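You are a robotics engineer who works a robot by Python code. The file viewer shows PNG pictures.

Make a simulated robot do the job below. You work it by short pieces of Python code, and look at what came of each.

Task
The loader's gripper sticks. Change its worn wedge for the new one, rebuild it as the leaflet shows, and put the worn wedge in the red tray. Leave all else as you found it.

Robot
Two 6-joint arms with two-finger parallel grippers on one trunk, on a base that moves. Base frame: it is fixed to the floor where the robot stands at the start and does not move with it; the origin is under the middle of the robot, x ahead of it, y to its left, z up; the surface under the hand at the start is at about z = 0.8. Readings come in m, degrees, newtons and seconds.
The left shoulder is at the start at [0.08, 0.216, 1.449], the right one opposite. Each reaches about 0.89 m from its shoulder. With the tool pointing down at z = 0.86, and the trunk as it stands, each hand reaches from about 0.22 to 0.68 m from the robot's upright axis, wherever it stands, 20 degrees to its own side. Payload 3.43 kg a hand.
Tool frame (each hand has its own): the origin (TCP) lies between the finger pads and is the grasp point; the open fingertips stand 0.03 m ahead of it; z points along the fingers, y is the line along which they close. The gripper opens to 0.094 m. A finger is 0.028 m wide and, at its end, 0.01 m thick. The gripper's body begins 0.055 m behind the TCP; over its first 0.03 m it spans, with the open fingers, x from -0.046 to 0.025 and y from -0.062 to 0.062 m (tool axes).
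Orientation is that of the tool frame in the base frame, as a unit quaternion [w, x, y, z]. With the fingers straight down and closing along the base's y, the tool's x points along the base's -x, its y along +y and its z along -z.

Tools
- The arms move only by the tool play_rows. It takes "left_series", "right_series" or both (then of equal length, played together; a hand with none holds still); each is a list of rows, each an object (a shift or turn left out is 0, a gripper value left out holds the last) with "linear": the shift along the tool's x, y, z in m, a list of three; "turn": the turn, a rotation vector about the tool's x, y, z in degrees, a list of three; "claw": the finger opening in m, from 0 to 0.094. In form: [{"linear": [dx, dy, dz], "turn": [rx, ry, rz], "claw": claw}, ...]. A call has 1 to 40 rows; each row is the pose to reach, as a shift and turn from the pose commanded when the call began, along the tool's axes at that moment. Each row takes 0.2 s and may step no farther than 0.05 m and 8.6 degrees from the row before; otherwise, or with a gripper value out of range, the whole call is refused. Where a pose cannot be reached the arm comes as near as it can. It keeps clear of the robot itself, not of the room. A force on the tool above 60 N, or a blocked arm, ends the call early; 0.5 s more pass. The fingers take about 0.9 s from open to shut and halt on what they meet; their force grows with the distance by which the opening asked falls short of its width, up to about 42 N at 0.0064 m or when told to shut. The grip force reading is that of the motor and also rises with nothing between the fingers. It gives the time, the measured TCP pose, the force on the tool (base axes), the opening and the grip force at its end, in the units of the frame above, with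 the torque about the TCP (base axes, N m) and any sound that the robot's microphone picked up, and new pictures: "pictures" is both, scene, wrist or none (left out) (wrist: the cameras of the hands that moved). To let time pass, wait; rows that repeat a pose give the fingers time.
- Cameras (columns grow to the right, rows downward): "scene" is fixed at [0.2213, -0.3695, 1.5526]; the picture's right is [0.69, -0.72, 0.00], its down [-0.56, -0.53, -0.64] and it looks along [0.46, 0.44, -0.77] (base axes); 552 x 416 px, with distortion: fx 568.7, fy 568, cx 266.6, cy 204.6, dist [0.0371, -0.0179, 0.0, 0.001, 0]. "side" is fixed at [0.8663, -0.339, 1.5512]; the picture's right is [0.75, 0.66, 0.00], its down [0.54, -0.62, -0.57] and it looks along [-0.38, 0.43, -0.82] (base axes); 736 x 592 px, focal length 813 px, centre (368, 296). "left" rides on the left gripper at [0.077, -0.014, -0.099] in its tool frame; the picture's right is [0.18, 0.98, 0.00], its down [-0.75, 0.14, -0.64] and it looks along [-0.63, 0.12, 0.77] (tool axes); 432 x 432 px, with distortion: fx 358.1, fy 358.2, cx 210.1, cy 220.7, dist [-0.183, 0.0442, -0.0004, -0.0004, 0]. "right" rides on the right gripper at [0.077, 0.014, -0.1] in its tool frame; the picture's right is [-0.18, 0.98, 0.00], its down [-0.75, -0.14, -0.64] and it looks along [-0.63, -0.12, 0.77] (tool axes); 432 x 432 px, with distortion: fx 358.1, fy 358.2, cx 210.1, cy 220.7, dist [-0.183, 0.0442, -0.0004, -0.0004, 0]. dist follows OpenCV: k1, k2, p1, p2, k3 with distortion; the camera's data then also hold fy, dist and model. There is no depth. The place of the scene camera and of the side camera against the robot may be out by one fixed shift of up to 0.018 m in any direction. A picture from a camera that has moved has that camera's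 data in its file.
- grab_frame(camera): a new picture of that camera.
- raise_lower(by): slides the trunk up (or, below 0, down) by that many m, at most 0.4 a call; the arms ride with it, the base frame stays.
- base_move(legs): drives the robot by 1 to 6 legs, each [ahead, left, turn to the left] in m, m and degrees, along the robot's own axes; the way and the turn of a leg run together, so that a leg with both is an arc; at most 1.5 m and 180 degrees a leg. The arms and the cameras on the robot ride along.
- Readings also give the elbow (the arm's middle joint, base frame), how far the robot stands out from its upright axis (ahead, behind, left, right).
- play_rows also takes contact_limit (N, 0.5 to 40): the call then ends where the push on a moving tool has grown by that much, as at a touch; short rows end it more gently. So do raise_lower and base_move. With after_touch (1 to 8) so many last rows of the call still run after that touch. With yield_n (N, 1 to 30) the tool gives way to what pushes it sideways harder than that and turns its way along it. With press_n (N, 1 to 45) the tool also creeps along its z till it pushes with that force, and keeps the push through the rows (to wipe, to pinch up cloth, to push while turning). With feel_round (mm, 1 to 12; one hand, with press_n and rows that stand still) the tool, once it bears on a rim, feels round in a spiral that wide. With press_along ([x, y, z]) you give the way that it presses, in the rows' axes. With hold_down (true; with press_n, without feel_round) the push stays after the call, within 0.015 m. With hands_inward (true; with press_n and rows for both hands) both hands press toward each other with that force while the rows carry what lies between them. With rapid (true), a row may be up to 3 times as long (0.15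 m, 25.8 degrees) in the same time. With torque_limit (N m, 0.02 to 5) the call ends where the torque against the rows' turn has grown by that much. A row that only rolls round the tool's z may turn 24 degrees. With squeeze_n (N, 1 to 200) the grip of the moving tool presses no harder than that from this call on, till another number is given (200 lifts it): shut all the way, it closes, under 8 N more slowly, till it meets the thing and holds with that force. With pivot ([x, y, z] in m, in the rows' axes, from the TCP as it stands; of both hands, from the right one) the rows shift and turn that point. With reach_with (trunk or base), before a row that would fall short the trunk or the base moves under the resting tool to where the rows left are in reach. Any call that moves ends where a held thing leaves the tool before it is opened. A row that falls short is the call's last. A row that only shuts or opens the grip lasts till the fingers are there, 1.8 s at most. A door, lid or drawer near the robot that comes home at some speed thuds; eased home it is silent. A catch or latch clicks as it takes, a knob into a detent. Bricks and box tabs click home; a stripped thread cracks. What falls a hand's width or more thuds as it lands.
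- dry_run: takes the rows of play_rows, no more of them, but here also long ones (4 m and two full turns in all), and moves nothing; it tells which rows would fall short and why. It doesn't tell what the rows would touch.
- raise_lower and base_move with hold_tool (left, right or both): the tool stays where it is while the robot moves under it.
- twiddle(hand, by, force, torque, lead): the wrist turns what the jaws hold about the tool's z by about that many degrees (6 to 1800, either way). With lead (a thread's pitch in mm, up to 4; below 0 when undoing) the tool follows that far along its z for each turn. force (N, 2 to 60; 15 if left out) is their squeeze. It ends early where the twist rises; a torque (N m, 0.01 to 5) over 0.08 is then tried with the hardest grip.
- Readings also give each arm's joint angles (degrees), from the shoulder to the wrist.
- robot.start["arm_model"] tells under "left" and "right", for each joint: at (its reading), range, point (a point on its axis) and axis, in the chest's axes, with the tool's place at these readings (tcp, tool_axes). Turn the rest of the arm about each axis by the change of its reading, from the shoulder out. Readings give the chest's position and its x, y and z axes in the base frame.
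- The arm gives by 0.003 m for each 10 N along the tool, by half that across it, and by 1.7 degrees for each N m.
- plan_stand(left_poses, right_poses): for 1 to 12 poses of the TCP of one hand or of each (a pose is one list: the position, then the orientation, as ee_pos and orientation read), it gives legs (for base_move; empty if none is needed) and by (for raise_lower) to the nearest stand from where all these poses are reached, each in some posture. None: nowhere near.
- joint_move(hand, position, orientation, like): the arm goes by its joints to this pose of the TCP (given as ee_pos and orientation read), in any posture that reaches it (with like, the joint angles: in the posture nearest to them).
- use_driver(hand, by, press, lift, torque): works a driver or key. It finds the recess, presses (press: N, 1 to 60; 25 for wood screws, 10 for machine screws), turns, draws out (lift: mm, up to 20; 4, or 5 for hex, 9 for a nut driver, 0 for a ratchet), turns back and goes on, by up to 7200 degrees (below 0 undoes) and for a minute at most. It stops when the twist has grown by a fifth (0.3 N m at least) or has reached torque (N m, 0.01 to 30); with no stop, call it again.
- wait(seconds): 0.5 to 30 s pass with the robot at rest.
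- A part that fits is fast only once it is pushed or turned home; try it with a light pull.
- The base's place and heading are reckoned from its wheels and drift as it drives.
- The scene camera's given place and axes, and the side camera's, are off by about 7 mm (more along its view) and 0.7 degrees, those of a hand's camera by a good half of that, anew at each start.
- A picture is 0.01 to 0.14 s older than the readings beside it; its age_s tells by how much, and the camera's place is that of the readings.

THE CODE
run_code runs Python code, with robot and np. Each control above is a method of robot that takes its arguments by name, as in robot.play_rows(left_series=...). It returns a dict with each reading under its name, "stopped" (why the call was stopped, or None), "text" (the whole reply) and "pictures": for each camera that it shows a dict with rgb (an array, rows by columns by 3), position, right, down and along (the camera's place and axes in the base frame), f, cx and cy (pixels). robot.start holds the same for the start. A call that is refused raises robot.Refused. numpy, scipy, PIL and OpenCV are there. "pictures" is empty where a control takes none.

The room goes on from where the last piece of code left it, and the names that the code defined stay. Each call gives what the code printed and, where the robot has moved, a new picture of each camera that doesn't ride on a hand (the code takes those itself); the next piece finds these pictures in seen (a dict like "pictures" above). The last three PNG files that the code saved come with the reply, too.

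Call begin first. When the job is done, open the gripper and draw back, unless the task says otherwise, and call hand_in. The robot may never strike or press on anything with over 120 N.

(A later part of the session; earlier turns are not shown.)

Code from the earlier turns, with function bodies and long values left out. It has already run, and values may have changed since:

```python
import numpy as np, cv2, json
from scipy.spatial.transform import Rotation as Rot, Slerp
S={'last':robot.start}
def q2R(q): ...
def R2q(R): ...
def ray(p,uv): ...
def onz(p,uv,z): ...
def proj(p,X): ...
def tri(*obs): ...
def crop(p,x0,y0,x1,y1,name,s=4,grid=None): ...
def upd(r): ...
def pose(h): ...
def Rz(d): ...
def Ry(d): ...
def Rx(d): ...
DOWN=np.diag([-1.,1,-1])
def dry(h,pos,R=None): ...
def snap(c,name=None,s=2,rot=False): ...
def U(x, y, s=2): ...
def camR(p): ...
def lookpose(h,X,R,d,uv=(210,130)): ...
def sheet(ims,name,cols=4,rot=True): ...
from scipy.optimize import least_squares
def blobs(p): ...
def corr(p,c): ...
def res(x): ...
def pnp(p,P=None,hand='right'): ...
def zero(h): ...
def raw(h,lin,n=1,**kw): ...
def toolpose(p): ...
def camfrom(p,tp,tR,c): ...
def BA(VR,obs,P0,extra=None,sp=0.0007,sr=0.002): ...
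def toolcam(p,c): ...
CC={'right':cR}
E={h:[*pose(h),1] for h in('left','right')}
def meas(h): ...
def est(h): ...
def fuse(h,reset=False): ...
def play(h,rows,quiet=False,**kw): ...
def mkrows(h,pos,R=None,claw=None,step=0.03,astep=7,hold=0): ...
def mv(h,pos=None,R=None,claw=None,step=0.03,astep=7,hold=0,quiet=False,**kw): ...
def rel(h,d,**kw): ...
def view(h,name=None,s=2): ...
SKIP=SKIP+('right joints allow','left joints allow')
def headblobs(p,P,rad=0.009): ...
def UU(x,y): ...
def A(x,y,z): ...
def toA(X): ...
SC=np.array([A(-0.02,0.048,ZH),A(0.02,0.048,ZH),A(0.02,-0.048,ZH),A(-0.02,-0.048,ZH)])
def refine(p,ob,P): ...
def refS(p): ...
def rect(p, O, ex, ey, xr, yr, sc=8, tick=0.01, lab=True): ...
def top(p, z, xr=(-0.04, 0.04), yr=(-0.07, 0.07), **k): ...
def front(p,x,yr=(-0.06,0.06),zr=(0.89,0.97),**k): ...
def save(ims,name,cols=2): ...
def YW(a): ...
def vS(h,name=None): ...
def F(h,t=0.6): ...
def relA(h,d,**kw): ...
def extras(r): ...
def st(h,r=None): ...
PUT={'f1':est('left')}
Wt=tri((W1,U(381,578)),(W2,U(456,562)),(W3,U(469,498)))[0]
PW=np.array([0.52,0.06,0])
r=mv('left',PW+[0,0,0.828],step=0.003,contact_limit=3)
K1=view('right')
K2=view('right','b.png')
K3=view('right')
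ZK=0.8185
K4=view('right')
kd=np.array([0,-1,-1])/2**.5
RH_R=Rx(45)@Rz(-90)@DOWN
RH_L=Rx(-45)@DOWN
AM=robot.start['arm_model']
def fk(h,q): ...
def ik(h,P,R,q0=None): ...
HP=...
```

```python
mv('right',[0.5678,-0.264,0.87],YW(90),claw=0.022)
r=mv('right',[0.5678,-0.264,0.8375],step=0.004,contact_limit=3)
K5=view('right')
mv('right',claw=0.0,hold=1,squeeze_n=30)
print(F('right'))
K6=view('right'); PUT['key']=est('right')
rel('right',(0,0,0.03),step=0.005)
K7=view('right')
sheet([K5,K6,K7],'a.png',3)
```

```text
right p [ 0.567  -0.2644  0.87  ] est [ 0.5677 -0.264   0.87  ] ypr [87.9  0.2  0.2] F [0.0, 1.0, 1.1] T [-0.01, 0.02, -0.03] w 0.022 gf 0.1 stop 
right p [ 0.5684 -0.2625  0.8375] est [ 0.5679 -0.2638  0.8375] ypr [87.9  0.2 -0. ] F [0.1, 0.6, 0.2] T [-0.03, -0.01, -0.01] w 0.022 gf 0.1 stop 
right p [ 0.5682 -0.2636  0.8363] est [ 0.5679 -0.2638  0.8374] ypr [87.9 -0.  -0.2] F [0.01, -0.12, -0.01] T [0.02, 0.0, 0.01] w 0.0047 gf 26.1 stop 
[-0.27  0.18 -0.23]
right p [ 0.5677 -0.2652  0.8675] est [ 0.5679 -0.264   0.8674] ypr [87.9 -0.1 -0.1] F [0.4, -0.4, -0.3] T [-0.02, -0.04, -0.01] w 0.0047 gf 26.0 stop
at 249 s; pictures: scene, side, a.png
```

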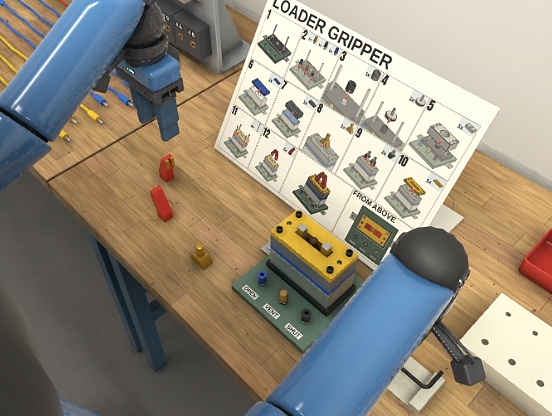

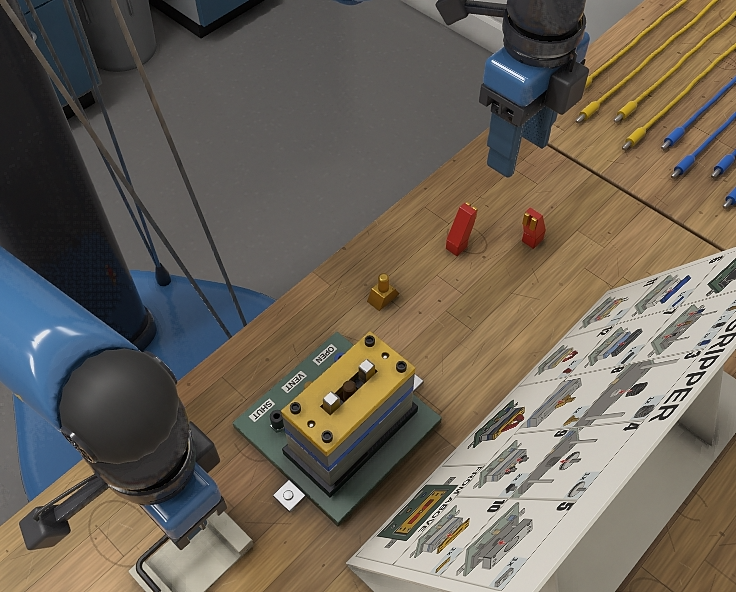

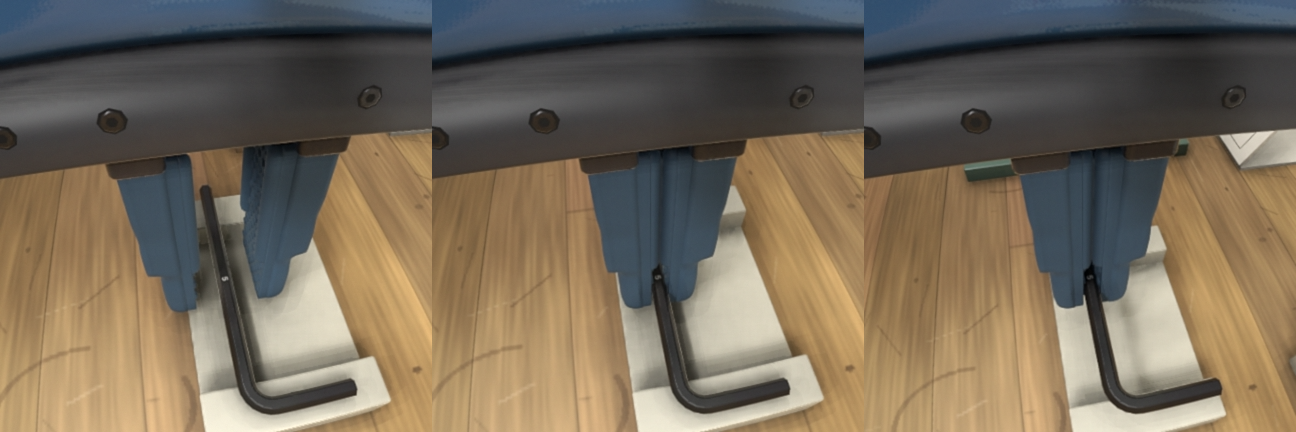

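```python
T=Ry(-15); RR=T@RH_R; RL=T@RH_L; HP=np.array([0.60,-0.07,1.01])
mv('right',[0.57,-0.29,0.96])
mv('right',[0.58,-0.27,0.98],YW(0))
mv('right',[0.58,-0.24,0.99],Ry(-8)@Rx(15)@Rz(-90)@DOWN)
mv('right',HP-RR[:,2]*0.0205,RR)
mv('left',[0.60,0.15,1.0],Ry(-15)@DOWN,claw=0.03)
mv('left',HP-RL[:,2]*0.11+np.array([0,0.03,-0.02]),RL)
mv('left',HP-RL[:,2]*0.11,RL)
Hl=view('left','a.png'); Hr=view('right','b.png')
```

```text
right p [ 0.569  -0.2902  0.96  ] est [ 0.5699 -0.29    0.96  ] ypr [87.9 -0.1 -0.1] F [0.2, 0.3, -1.0] T [0.01, 0.0, -0.01] w 0.0047 gf 25.7 stop 
right p [ 0.5806 -0.2701  0.9801] est [ 0.5801 -0.27    0.98  ] ypr [-2.4 -0.2 -0.1] F [0.6, 1.0, -1.0] T [-0.01, 0.0, -0.02] w 0.0047 gf 26.1 stop 
right p [ 0.5791 -0.2395  0.9899] est [ 0.5799 -0.2399  0.99  ] ypr [-88.1  14.9   8.5] F [-0.3, -0.3, 0.2] T [-0.03, -0.01, -0.03] w 0.0047 gf 25.9 stop 
right p [ 0.596  -0.0849  1.0264] est [ 0.5962 -0.0845  1.0243] ypr [-75.7  43.1  20.6] F [-0.2, -0.3, -0.7] T [0.02, -0.02, -0.03] w 0.0047 gf 25.6 stop 
left p [0.6008 0.1498 0.9994] est [0.6002 0.15   0.9999] ypr [  0.3 -14.8  -0.3] F [-0.5, 0.5, -0.3] T [-0.02, -0.02, -0.01] w 0.0293 gf 0.0 stop 
left p [0.5804 0.0394 1.066 ] est [0.58   0.0381 1.0653] ypr [  0.4 -15.  -44.9] F [-0.3, 0.0, -0.4] T [-0.02, 0.01, 0.03] w 0.0293 gf 0.1 stop 
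left p [0.5805 0.008  1.085 ] est [0.58   0.0078 1.0851] ypr [  0.5 -15.1 -44.9] F [-0.5, 0.7, -0.6] T [0.03, -0.03, 0.0] w 0.0293 gf 0.0 stop
at 263 s; pictures: scene, side, a.png, b.png
```

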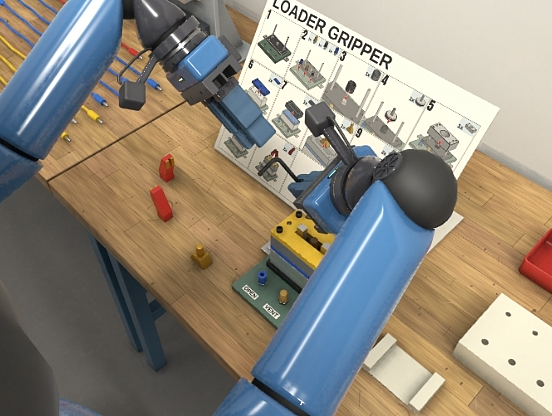

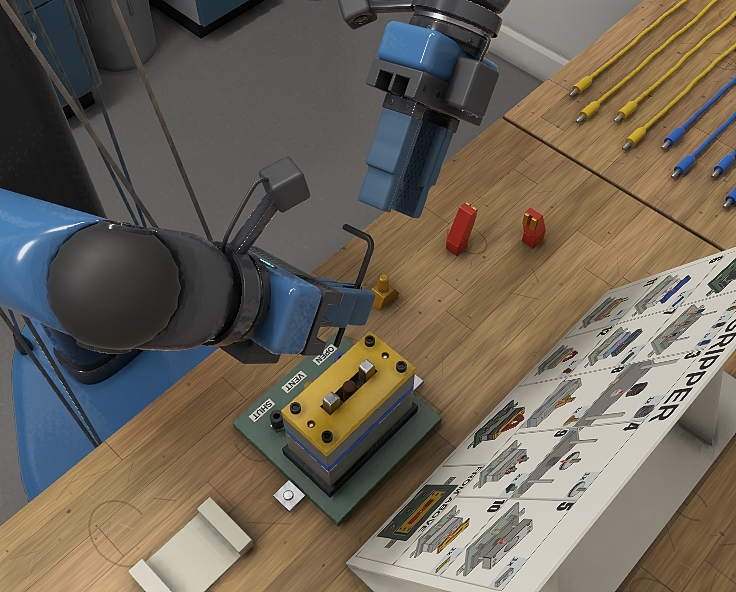

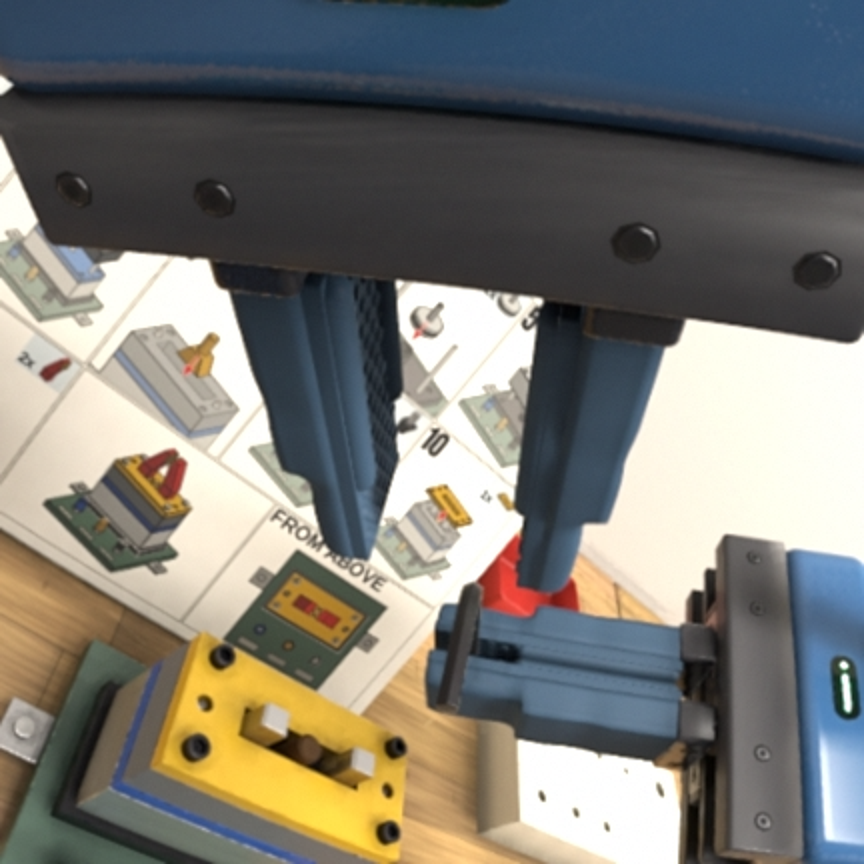

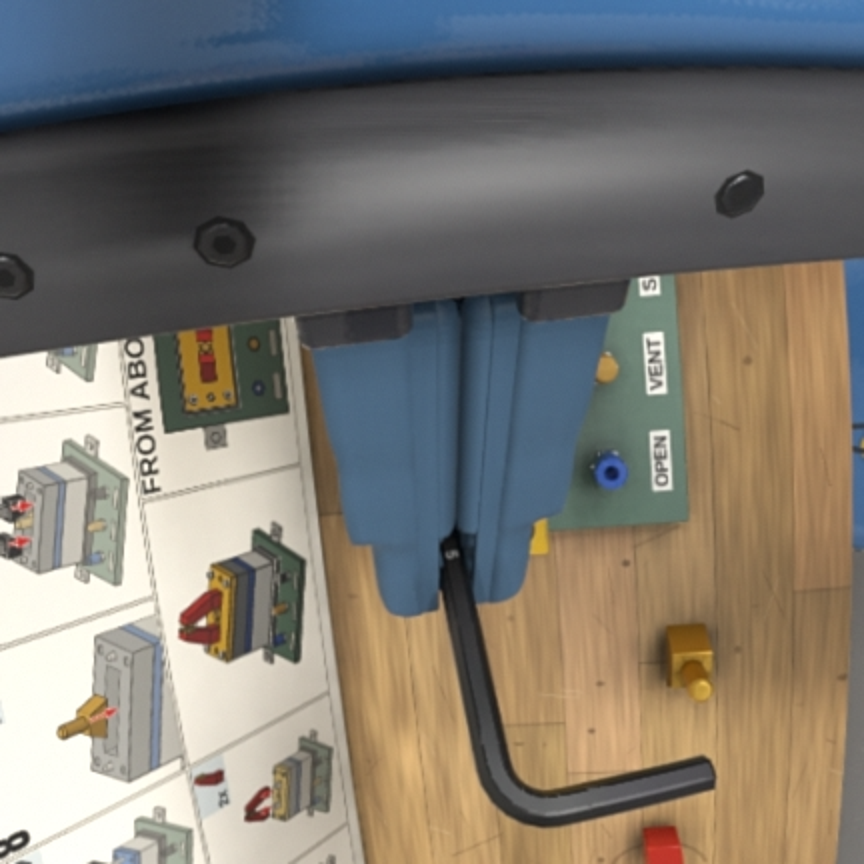

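```python
def keypts(): 
    a=np.linspace(0,np.pi/2,6); r=0.009
    return np.array([[-0.0376,0,0.0205],[0.01,0,0.0205]]+[[0.0553-r+r*np.sin(t),-r+r*np.cos(t),0.0205] for t in a]+[[0.0553,-0.033,0.0205]])
def overlay(p,polys,s=3,box=None):
    im=cv2.resize(p['rgb'],None,fx=s,fy=s,interpolation=cv2.INTER_CUBIC)
    for P in polys:
        u=((proj(p,P)+0.5)*s-0.5)
        if len(u)==1: cv2.circle(im,tuple(u[0].round().astype(int)),3,(0,255,0),-1)
        else: cv2.polylines(im,[(u*16).round().astype(np.int32)],False,(0,255,0),1,cv2.LINE_AA,4)
    im=im[::-1,::-1]
    if box: im=im[box[1]*s:box[3]*s,box[0]*s:box[2]*s]
    return np.ascontiguousarray(im)
KW=Hr['tp']+keypts()@Hr['tR'].T
save([overlay(Hl,[KW],4,(150,230,380,430)),overlay(Hr,[KW],4,(150,230,380,430))],'a.png')
print((KW-Hl['tp'])@Hl['tR'])
```

```text
[[ 0.001  -0.0034  0.1481]
 [ 0.0007 -0.0031  0.1005]
 [ 0.0004 -0.0029  0.0642]
 [ 0.0008 -0.0029  0.0615]
 [ 0.0021 -0.0029  0.0589]
 [ 0.004  -0.0028  0.0569]
 [ 0.0065 -0.0028  0.0556]
 [ 0.0093 -0.0028  0.0552]
 [ 0.0333 -0.0026  0.055 ]]
at 263 s; pictures: a.png
```

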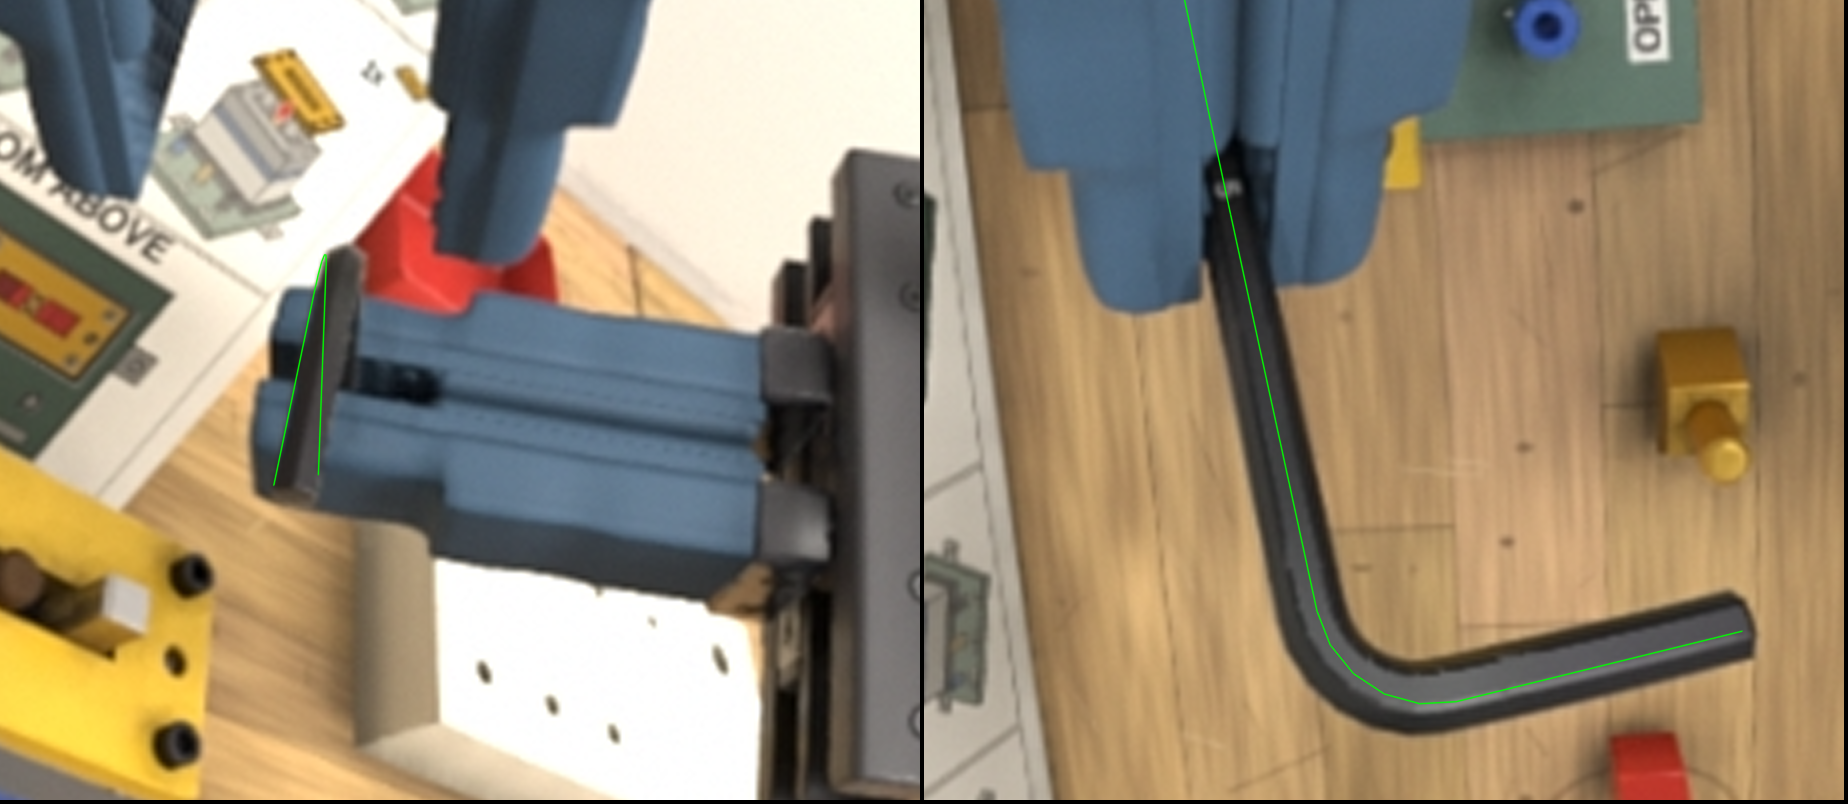

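```python
def onplane(p,uv,O,n):
    o,v=ray(p,uv); return o+v*((np.array(O)-o)@n)/(v@n)
qr=toolcam(Hr,CC['right']); ql=toolcam(Hl,CC['left'])
print('rail end',onplane(qr,UU(228.5,266.5),[0.014,0,0],np.array([1.,0,0])),onplane(qr,UU(235,267),[0.014,0,0],np.array([1.,0,0])))
print('short end',onplane(ql,UU(150+295/4-.4,230+490/4-.4),[0,0,0.055],np.array([0,0,1.])),'corner',onplane(ql,UU(150+343/4-.4,230+258/4-.4),[0,0,0.058],np.array([0,0,1.])))
for j in range(4): print(ik('left',SC[j]+[0,0,0.125],YW(0),[0,20,0,90,0,-100,0]))
mv('left',HP-RL[:,2]*0.095-RL[:,1]*0.003,RL)
Hl=view('left'); Hr=view('right')
KW=Hr['tp']+keypts()@Hr['tR'].T
save([overlay(Hl,[KW],4,(150,230,380,430)),overlay(Hr,[KW],4,(150,230,380,430))],'a.png')
print((KW-Hl['tp'])@Hl['tR'])
```

```text
rail end [0.014  0.0003 0.0019] [ 0.014  -0.0019  0.0029]
short end [ 0.0334 -0.0051  0.055 ] corner [ 0.0026 -0.0053  0.058 ]
(array([ -23.6,   20.5,    0. ,   97.3,    0. , -117.8,   21.3]), 0.0)
(array([ -21.9,   26.2,    0. ,   88.3,    0. , -114.5,   19.6]), 0.0)
(array([ -31.6,   32.6,    0. ,   77.5,    0. , -110.1,   29.3]), 0.0)
(array([ -33.8,   27. ,   -0. ,   86.9,    0. , -113.9,   31.5]), 0.0)
left p [ 0.5835 -0.0041  1.0767] est [ 0.5822 -0.0048  1.0769] ypr [ -0.1 -15.1 -44.9] F [-0.5, -0.2, -0.3] T [0.01, -0.02, 0.01] w 0.0293 gf 0.1 stop 
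[[0.002  0.0003 0.1338]
 [0.0019 0.0005 0.0862]
 [0.0018 0.0006 0.0499]
 [0.0023 0.0006 0.0471]
 [0.0035 0.0006 0.0446]
 [0.0055 0.0006 0.0426]
 [0.008  0.0006 0.0413]
 [0.0108 0.0007 0.0409]
 [0.0348 0.0007 0.0408]]
at 265 s; pictures: scene, side, a.png
```

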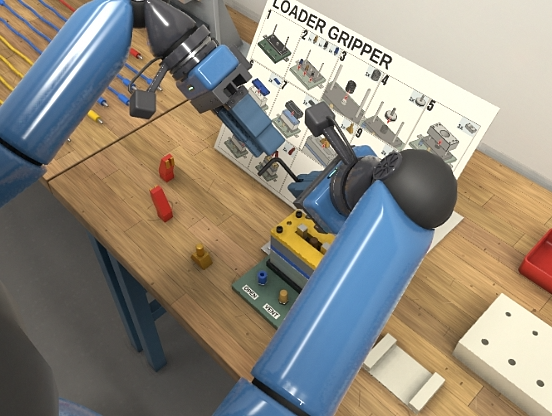

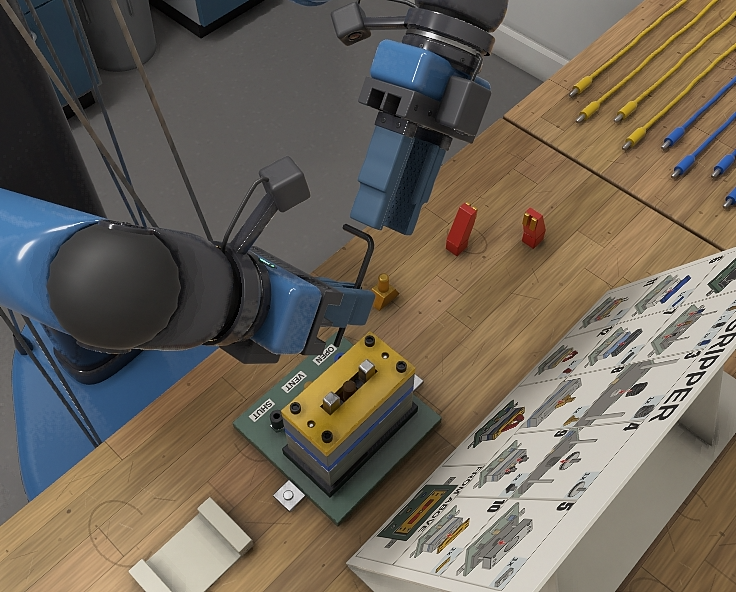

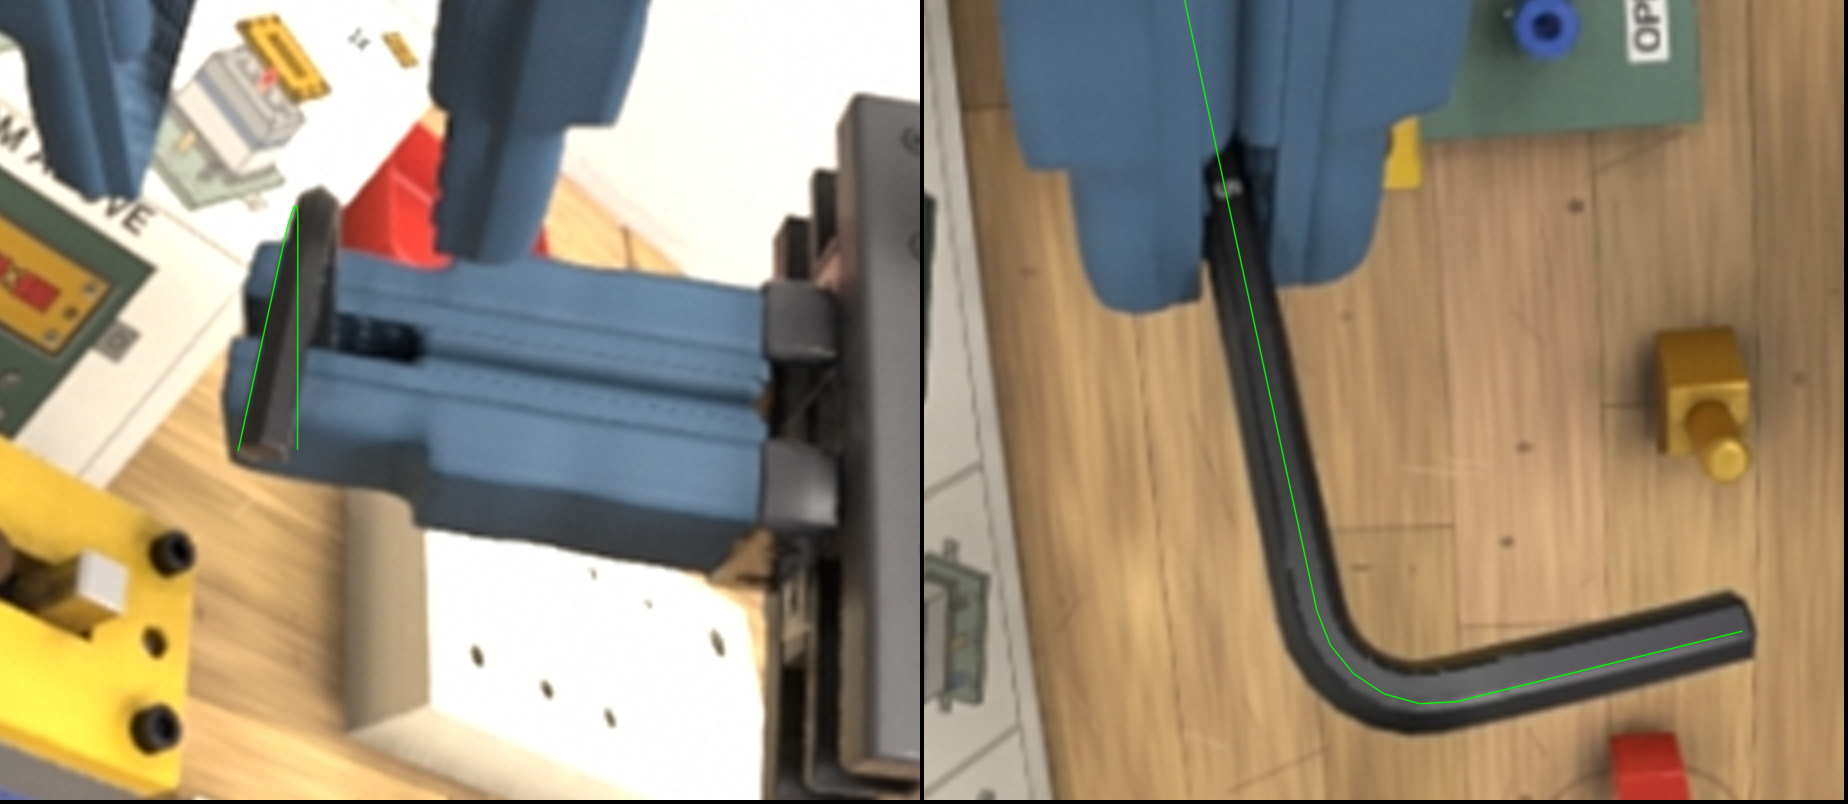

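```python
def relT(h,d,**kw):
    p,R=est(h); return mv(h,p+R@np.array(d,float),**kw)
relT('left',(0.0012,-0.002,0.032),step=0.004,contact_limit=2.5)
mv('left',claw=0.016,hold=1)
Hl=view('left'); Hr=view('right')
KW=Hr['tp']+keypts()@Hr['tR'].T
save([overlay(Hl,[],4,(130,200,360,430)),overlay(Hr,[],4,(150,200,380,430))],'a.png')
print((KW-Hl['tp'])@Hl['tR'])
```

```text
left p [ 0.5875 -0.0281  1.056 ] est [ 0.5867 -0.0288  1.0561] ypr [  0. -15. -45.] F [0.2, 0.3, 1.0] T [0.02, 0.0, 0.06] w 0.0293 gf 0.0 stop 
left p [ 0.588  -0.0282  1.056 ] est [ 0.5868 -0.0287  1.0561] ypr [  0. -15. -45.] F [0.1, 0.02, 0.07] T [0.02, 0.02, 0.0] w 0.0161 gf 0.1 stop 
[[0.0003 0.0014 0.1014]
 [0.0002 0.0016 0.0538]
 [0.0002 0.0017 0.0175]
 [0.0006 0.0018 0.0147]
 [0.0019 0.0018 0.0122]
 [0.0039 0.0018 0.0102]
 [0.0064 0.0018 0.0089]
 [0.0092 0.0018 0.0084]
 [0.0332 0.0019 0.0084]]
at 270 s; pictures: scene, side, a.png
```

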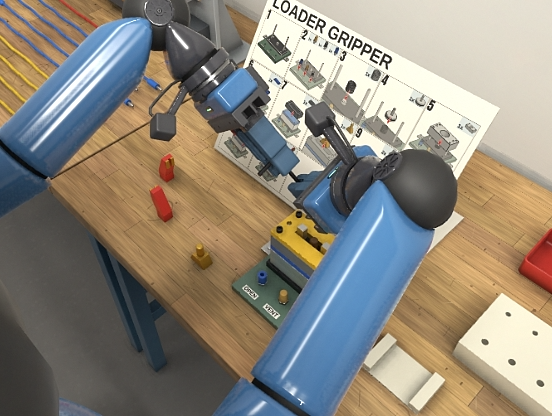

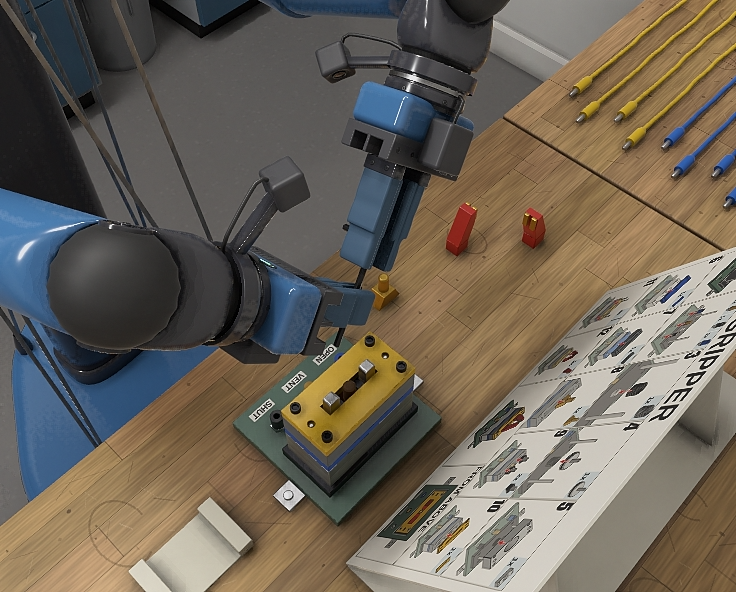

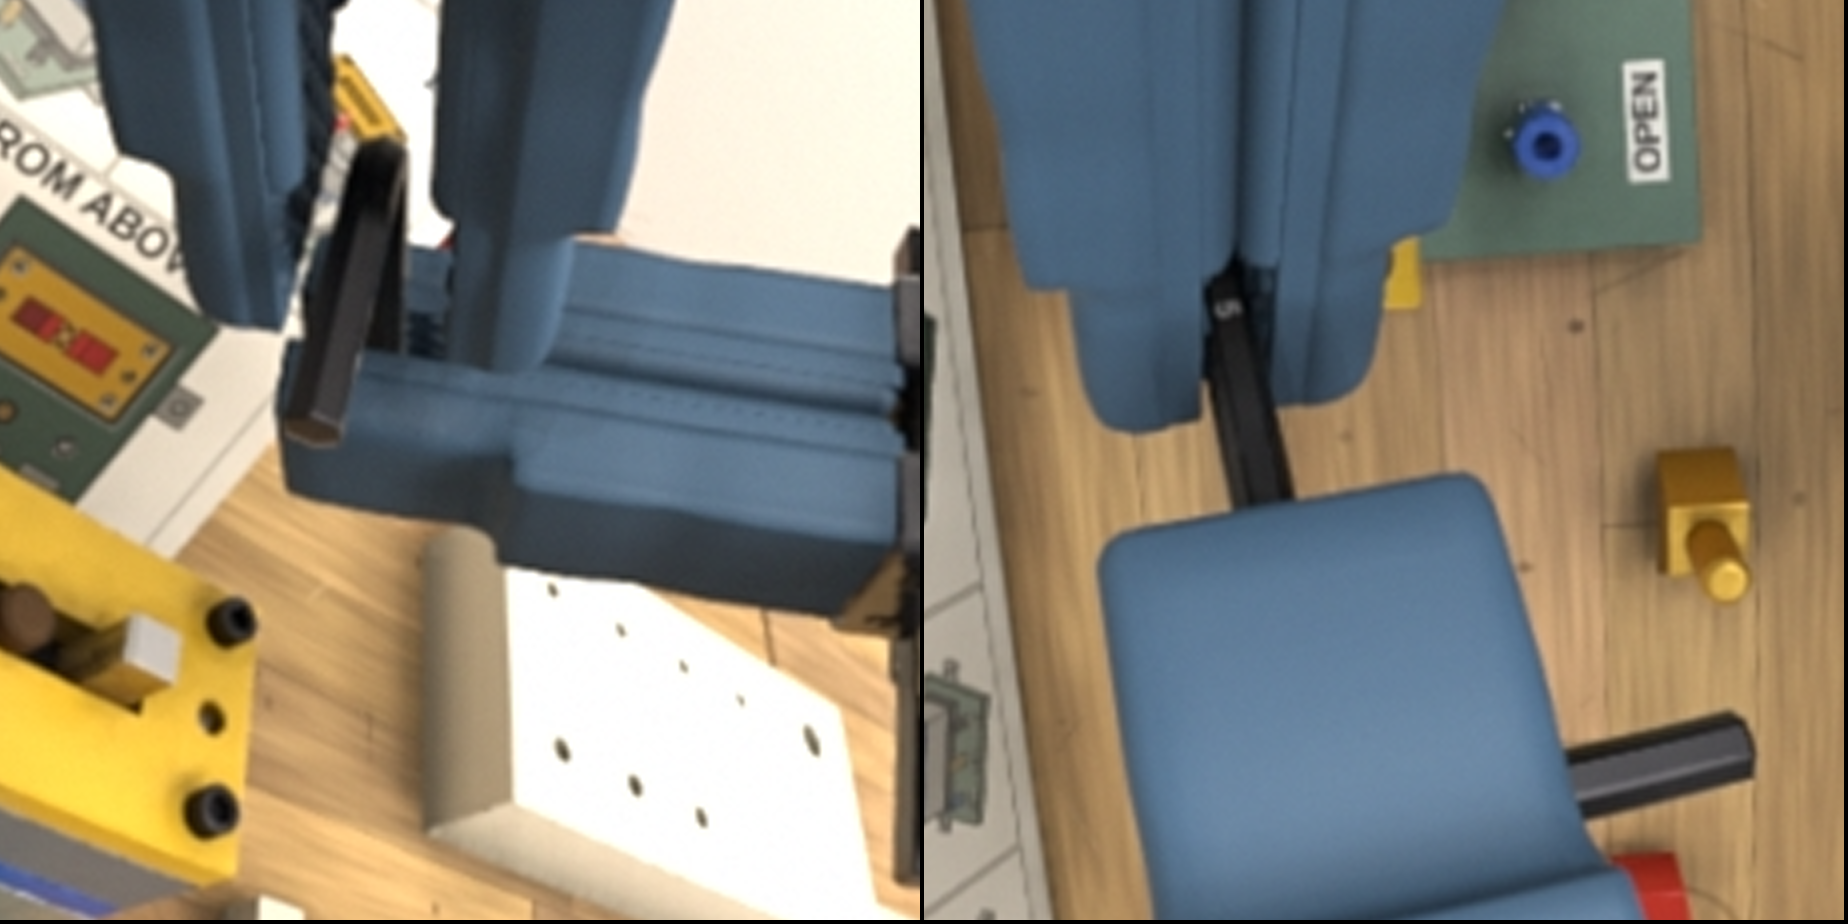

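```python
mv('left',claw=0.0,hold=1,squeeze_n=200)
print(F('left'),S['last']['right_mean force'])
HO={'left':est('left'),'right':est('right')}
assert 0.003<S['last']['left_gripper_width']<0.0075
mv('right',claw=0.025,hold=1)
Hl=view('left'); Hr=view('right')
relT('right',(0,0,-0.035),step=0.01)
Hl2=view('left'); Hr2=view('right')
sheet([Hl,Hr,Hl2,Hr2],'a.png',2)
```

```text
left p [ 0.5869 -0.0273  1.0561] est [ 0.5869 -0.0285  1.0561] ypr [ -0.1 -15.1 -44.9] F [-0.21, 0.15, -0.09] T [-0.07, 0.02, -0.04] w 0.0042 gf 41.9 stop 
[0.19 0.07 0.34] [0.26, 0.41, -0.84]
right p [ 0.596  -0.0852  1.0243] est [ 0.5962 -0.0846  1.0243] ypr [-75.8  43.2  20.6] F [-0.05, -0.04, 0.0] T [-0.02, -0.01, 0.01] w 0.0247 gf 0.1 stop 
right p [ 0.5897 -0.1092  1.0483] est [ 0.5898 -0.1094  1.0482] ypr [-75.5  43.1  21. ] F [-0.2, 0.0, 0.7] T [-0.01, 0.04, 0.01] w 0.0247 gf 0.1 stop
at 276 s; pictures: scene, side, a.png
```

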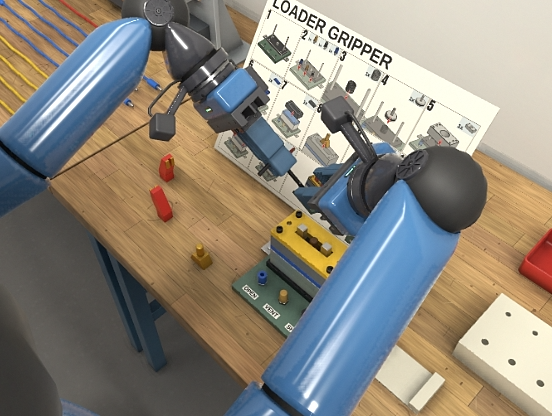

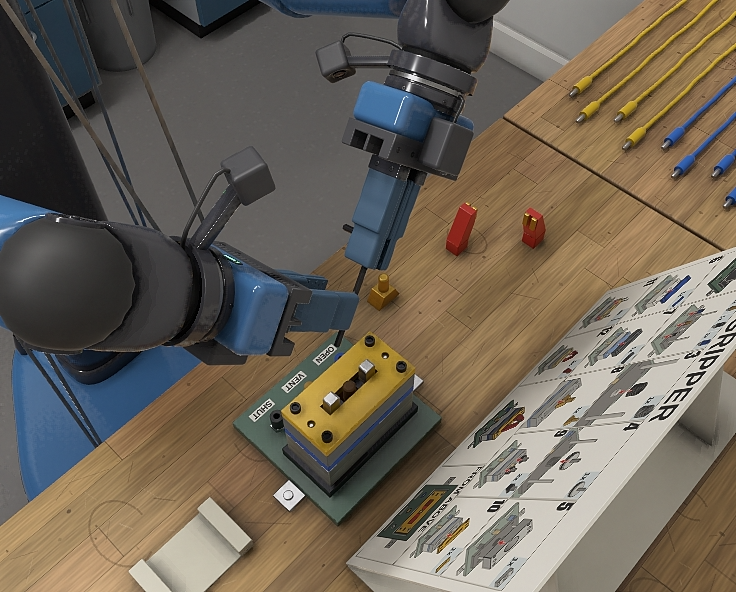

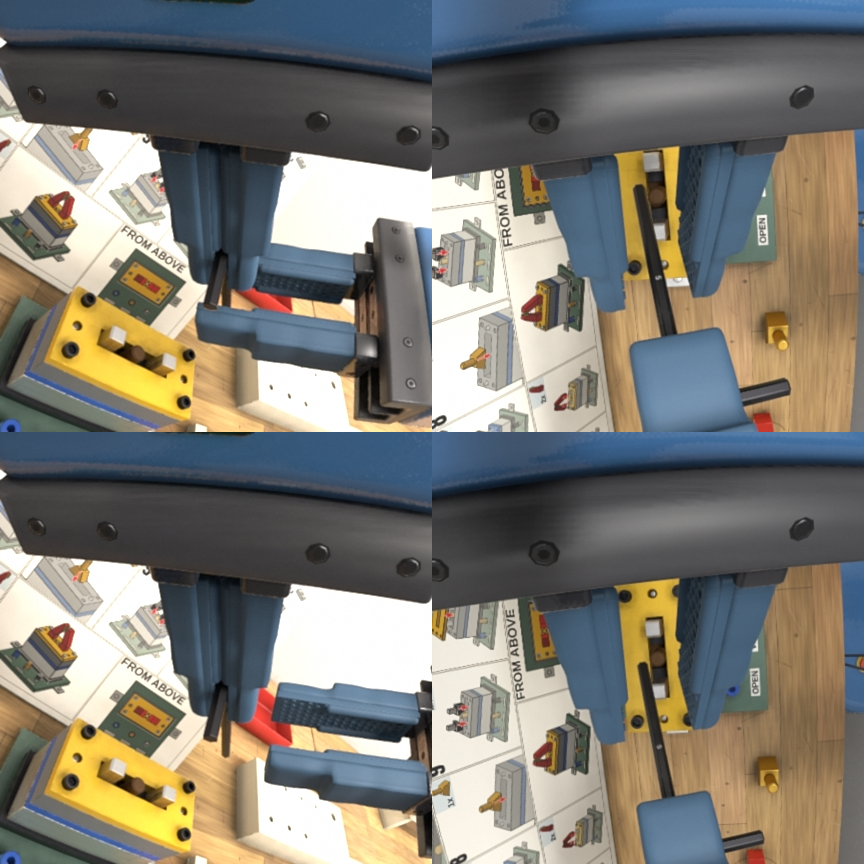

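```python
def toW(p,P): return p['tp']+np.array(P)@p['tR'].T
ax=[[0,0,0.03],[0,0,0.1012]]
save([overlay(Hl2,[toW(Hl2,ax)],8,(180,240,280,340)),overlay(Hr2,[toW(Hl2,ax)],5,(170,220,330,380))],'a.png')
relT('right',(0,0,-0.05))
mv('right',[0.58,-0.27,1.02],Ry(-8)@Rx(15)@Rz(-90)@DOWN)
mv('right',[0.60,-0.36,0.98],YW(0),claw=0.03)
def trunk(by,**kw):
    r=upd(robot.raise_lower(by=by,**kw))
    for h in E: E[h][0]=E[h][0]+[0,0,by]; E[h][2]=2; fuse(h)
    print(extras(r),r['trunk travel left (down, up)'],r['chest position'])
trunk(0.03)
mv('left',SC[0]+[0,0,0.15],Ry(-8)@YW(0))
mv('left',SC[0]+[0,0,0.125],YW(0))
p=vS('left','b.png')
```

```text
right p [ 0.5806 -0.1443  1.0818] est [ 0.5806 -0.1447  1.0823] ypr [-75.7  43.1  20.7] F [0.3, 0.8, 0.4] T [0.06, 0.02, -0.02] w 0.0247 gf 0.0 stop 
right p [ 0.5809 -0.2694  1.0187] est [ 0.5801 -0.2699  1.0198] ypr [-88.2  14.9   8.1] F [0.7, 0.7, 0.0] T [-0.02, -0.04, 0.03] w 0.0247 gf 0.0 stop 
right p [ 0.6016 -0.3608  0.981 ] est [ 0.6002 -0.3601  0.9801] ypr [-1.9  0.   0. ] F [-0.5, 0.0, 0.2] T [-0.02, -0.01, 0.01] w 0.0298 gf 0.1 stop 
[] [-0.81, 0.03] [0.0903, -0.0729, 1.4762]
left p [ 0.5909 -0.0402  1.0583] est [ 0.5909 -0.041   1.0571] ypr [-2.4 -7.8  0.3] F [0.4, 0.3, 0.2] T [0.01, 0.0, -0.03] w 0.0042 gf 41.8 stop 
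left p [ 0.5917 -0.0407  1.0313] est [ 0.5911 -0.0411  1.0316] ypr [-2.4 -0.1 -0.1] F [0.6, 0.5, -0.5] T [0.03, -0.03, -0.01] w 0.0042 gf 42.0 stop 
true tcp in A [-0.0191  0.0491  1.0317] est in A [-0.0198  0.0481  1.0316] n 3
at 286 s; pictures: scene, side, a.png, b.png
```

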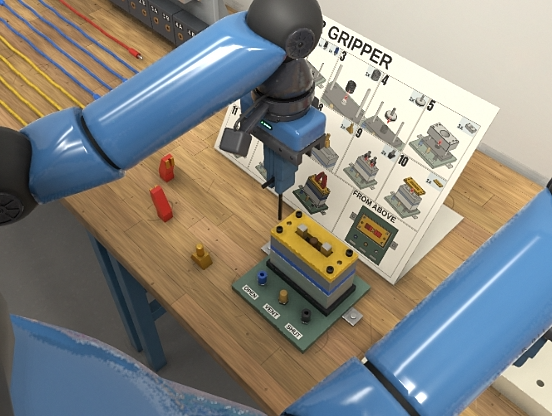

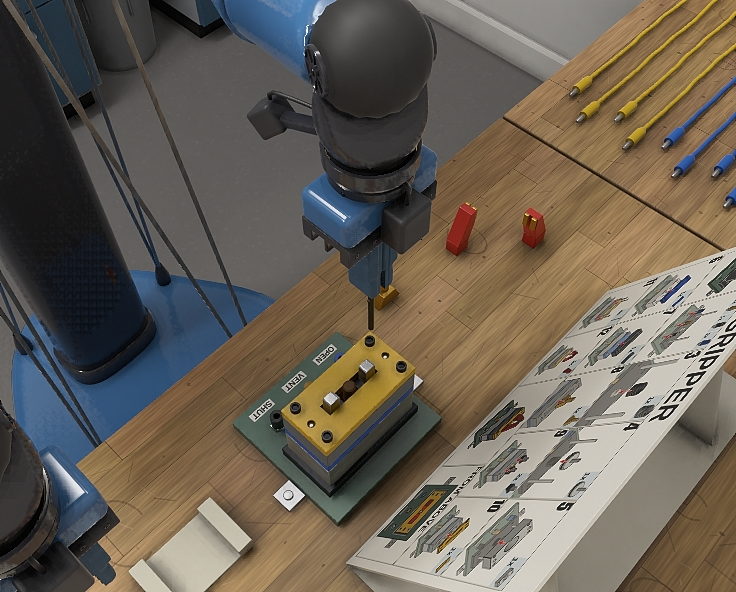

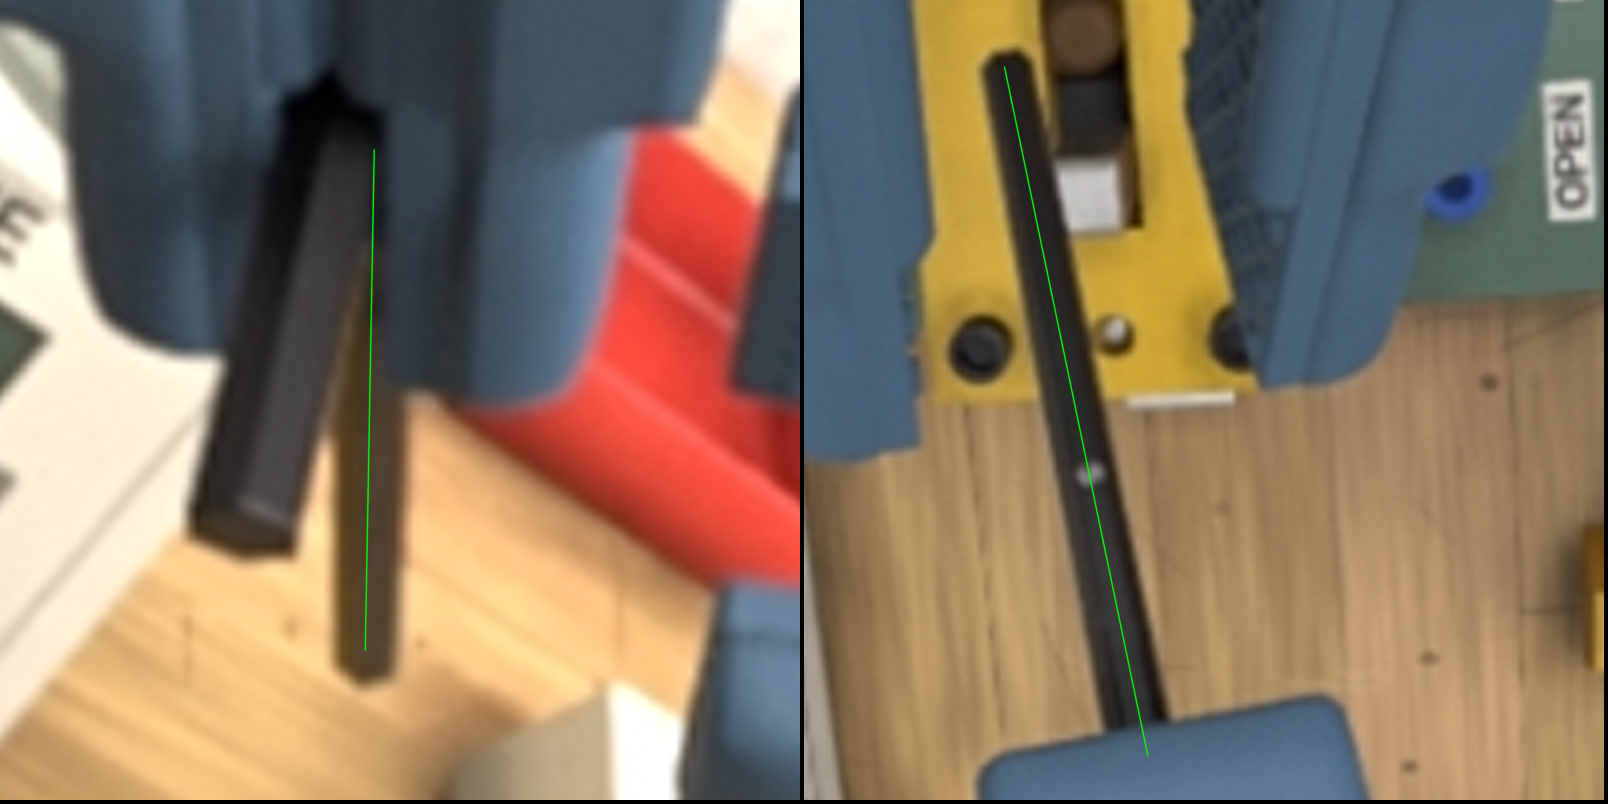

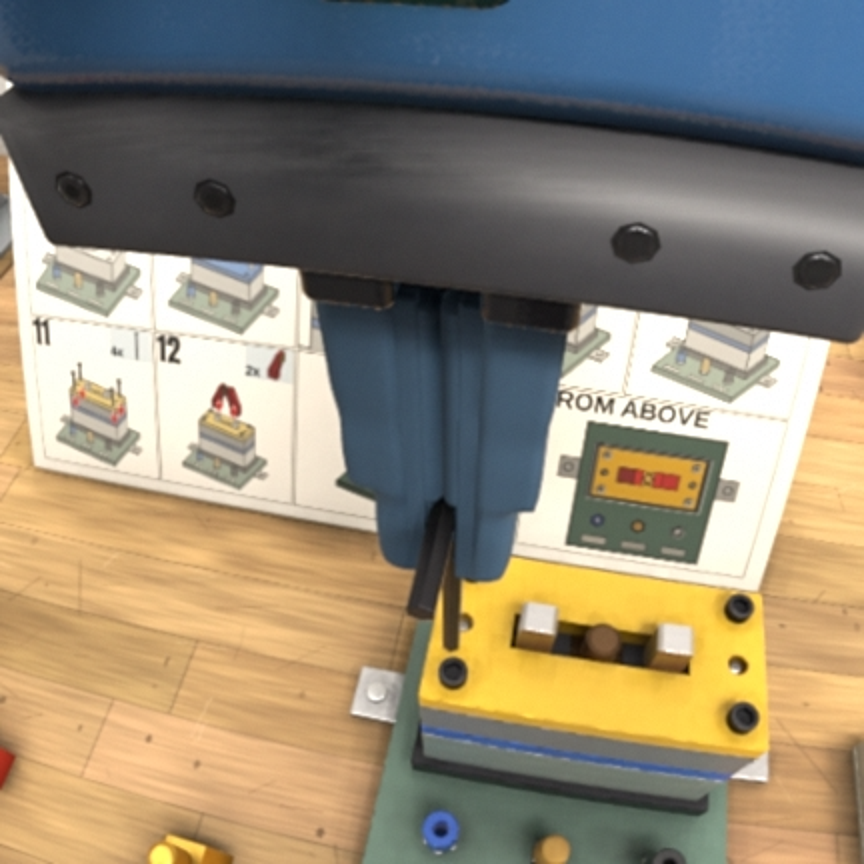

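```python
def servo(h,P,R,fn=None,n=2,tol=0.0004,name=None):
    fn=fn or refS; P=np.array(P,float); b=np.zeros(3)
    for i in range(n+1):
        mv(h,P-b if i==0 else est(h)[0]-e,R,quiet=True,step=0.02 if i==0 else 0.002)
        p=fn(view(h,name)); e=p['tp']-P; e[2]*=0.5
        if np.abs(e[:2]).max()<tol: break
    print('servo err',(p['tp']-P)*1000,'iters',i); return p
def drv(by,**kw):
    r=upd(robot.use_driver(hand='left',by=by,**kw)); fuse('left',True); st('left'); print(r['stopped'],[l for l in r['text'].split('\n') if not l.startswith(SKIP)]); return r
p=servo('left',SC[0]+[0,0,0.1095],YW(0),name='a.png')
B0=p
r=drv(-120,press=10,lift=5)
print(r['text'])
p=vS('left','b.png')
```

```text
servo err [-0.0799  0.2298 -0.4491] iters 1
left p [ 0.5883 -0.039   1.009 ] est [ 0.5883 -0.039   1.009 ] ypr [64.2  0.7 -1.6] F [-0.6, -0.3, -0.6] T [-0.01, 0.05, -0.02] w 0.0042 gf 42.2 stop 
None ['turned: -119.0']
clock: 316.4
left_ee_pos: [0.5883, -0.039, 1.009]
left_orientation: [0.002, -0.531, 0.847, -0.015]
left_wrist_force: [-0.6, -0.3, -0.6]
left_ft_torque: [-0.01, 0.05, -0.02]
left_gripper_width: 0.0042
left_gripper_force: 42.2
left_joint angles: [-23.2, 16.7, 0.0, 93.3, 0.7, -108.4, 87.6]
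left_elbow: [0.2992, 0.0845, 1.139]
right_ee_pos: [0.601, -0.3596, 1.0099]
right_orientation: [0.0, 0.018, 1.0, 0.001]
right_wrist_force: [0.3, -0.1, -0.3]
right_ft_torque: [-0.03, 0.03, 0.0]
right_gripper_width: 0.0298
right_gripper_force: 0.0
right_joint angles: [9.4, 14.7, 0.0, 96.6, 0.0, -111.2, -7.3]
right_elbow: [0.2949, -0.3087, 1.134]
trunk travel left (down, up): [-0.808, 0.032]
robot x, y, heading: [0.0858, -0.074, -0.1]
stands out: [0.558, 0.399, 0.368, 0.367]
chest position: [0.0898, -0.0728, 1.4762]
chest axes: [[1.0, -0.001, -0.0002], [0.001, 1.0, 0.0], [0.0002, 0.0, 1.0]]
turned: -119.0
true tcp in A [-0.0221  0.0498  1.0099] est in A [-0.0227  0.0501  1.009 ] n 1
at 317 s; pictures: scene, side, a.png, b.png
```

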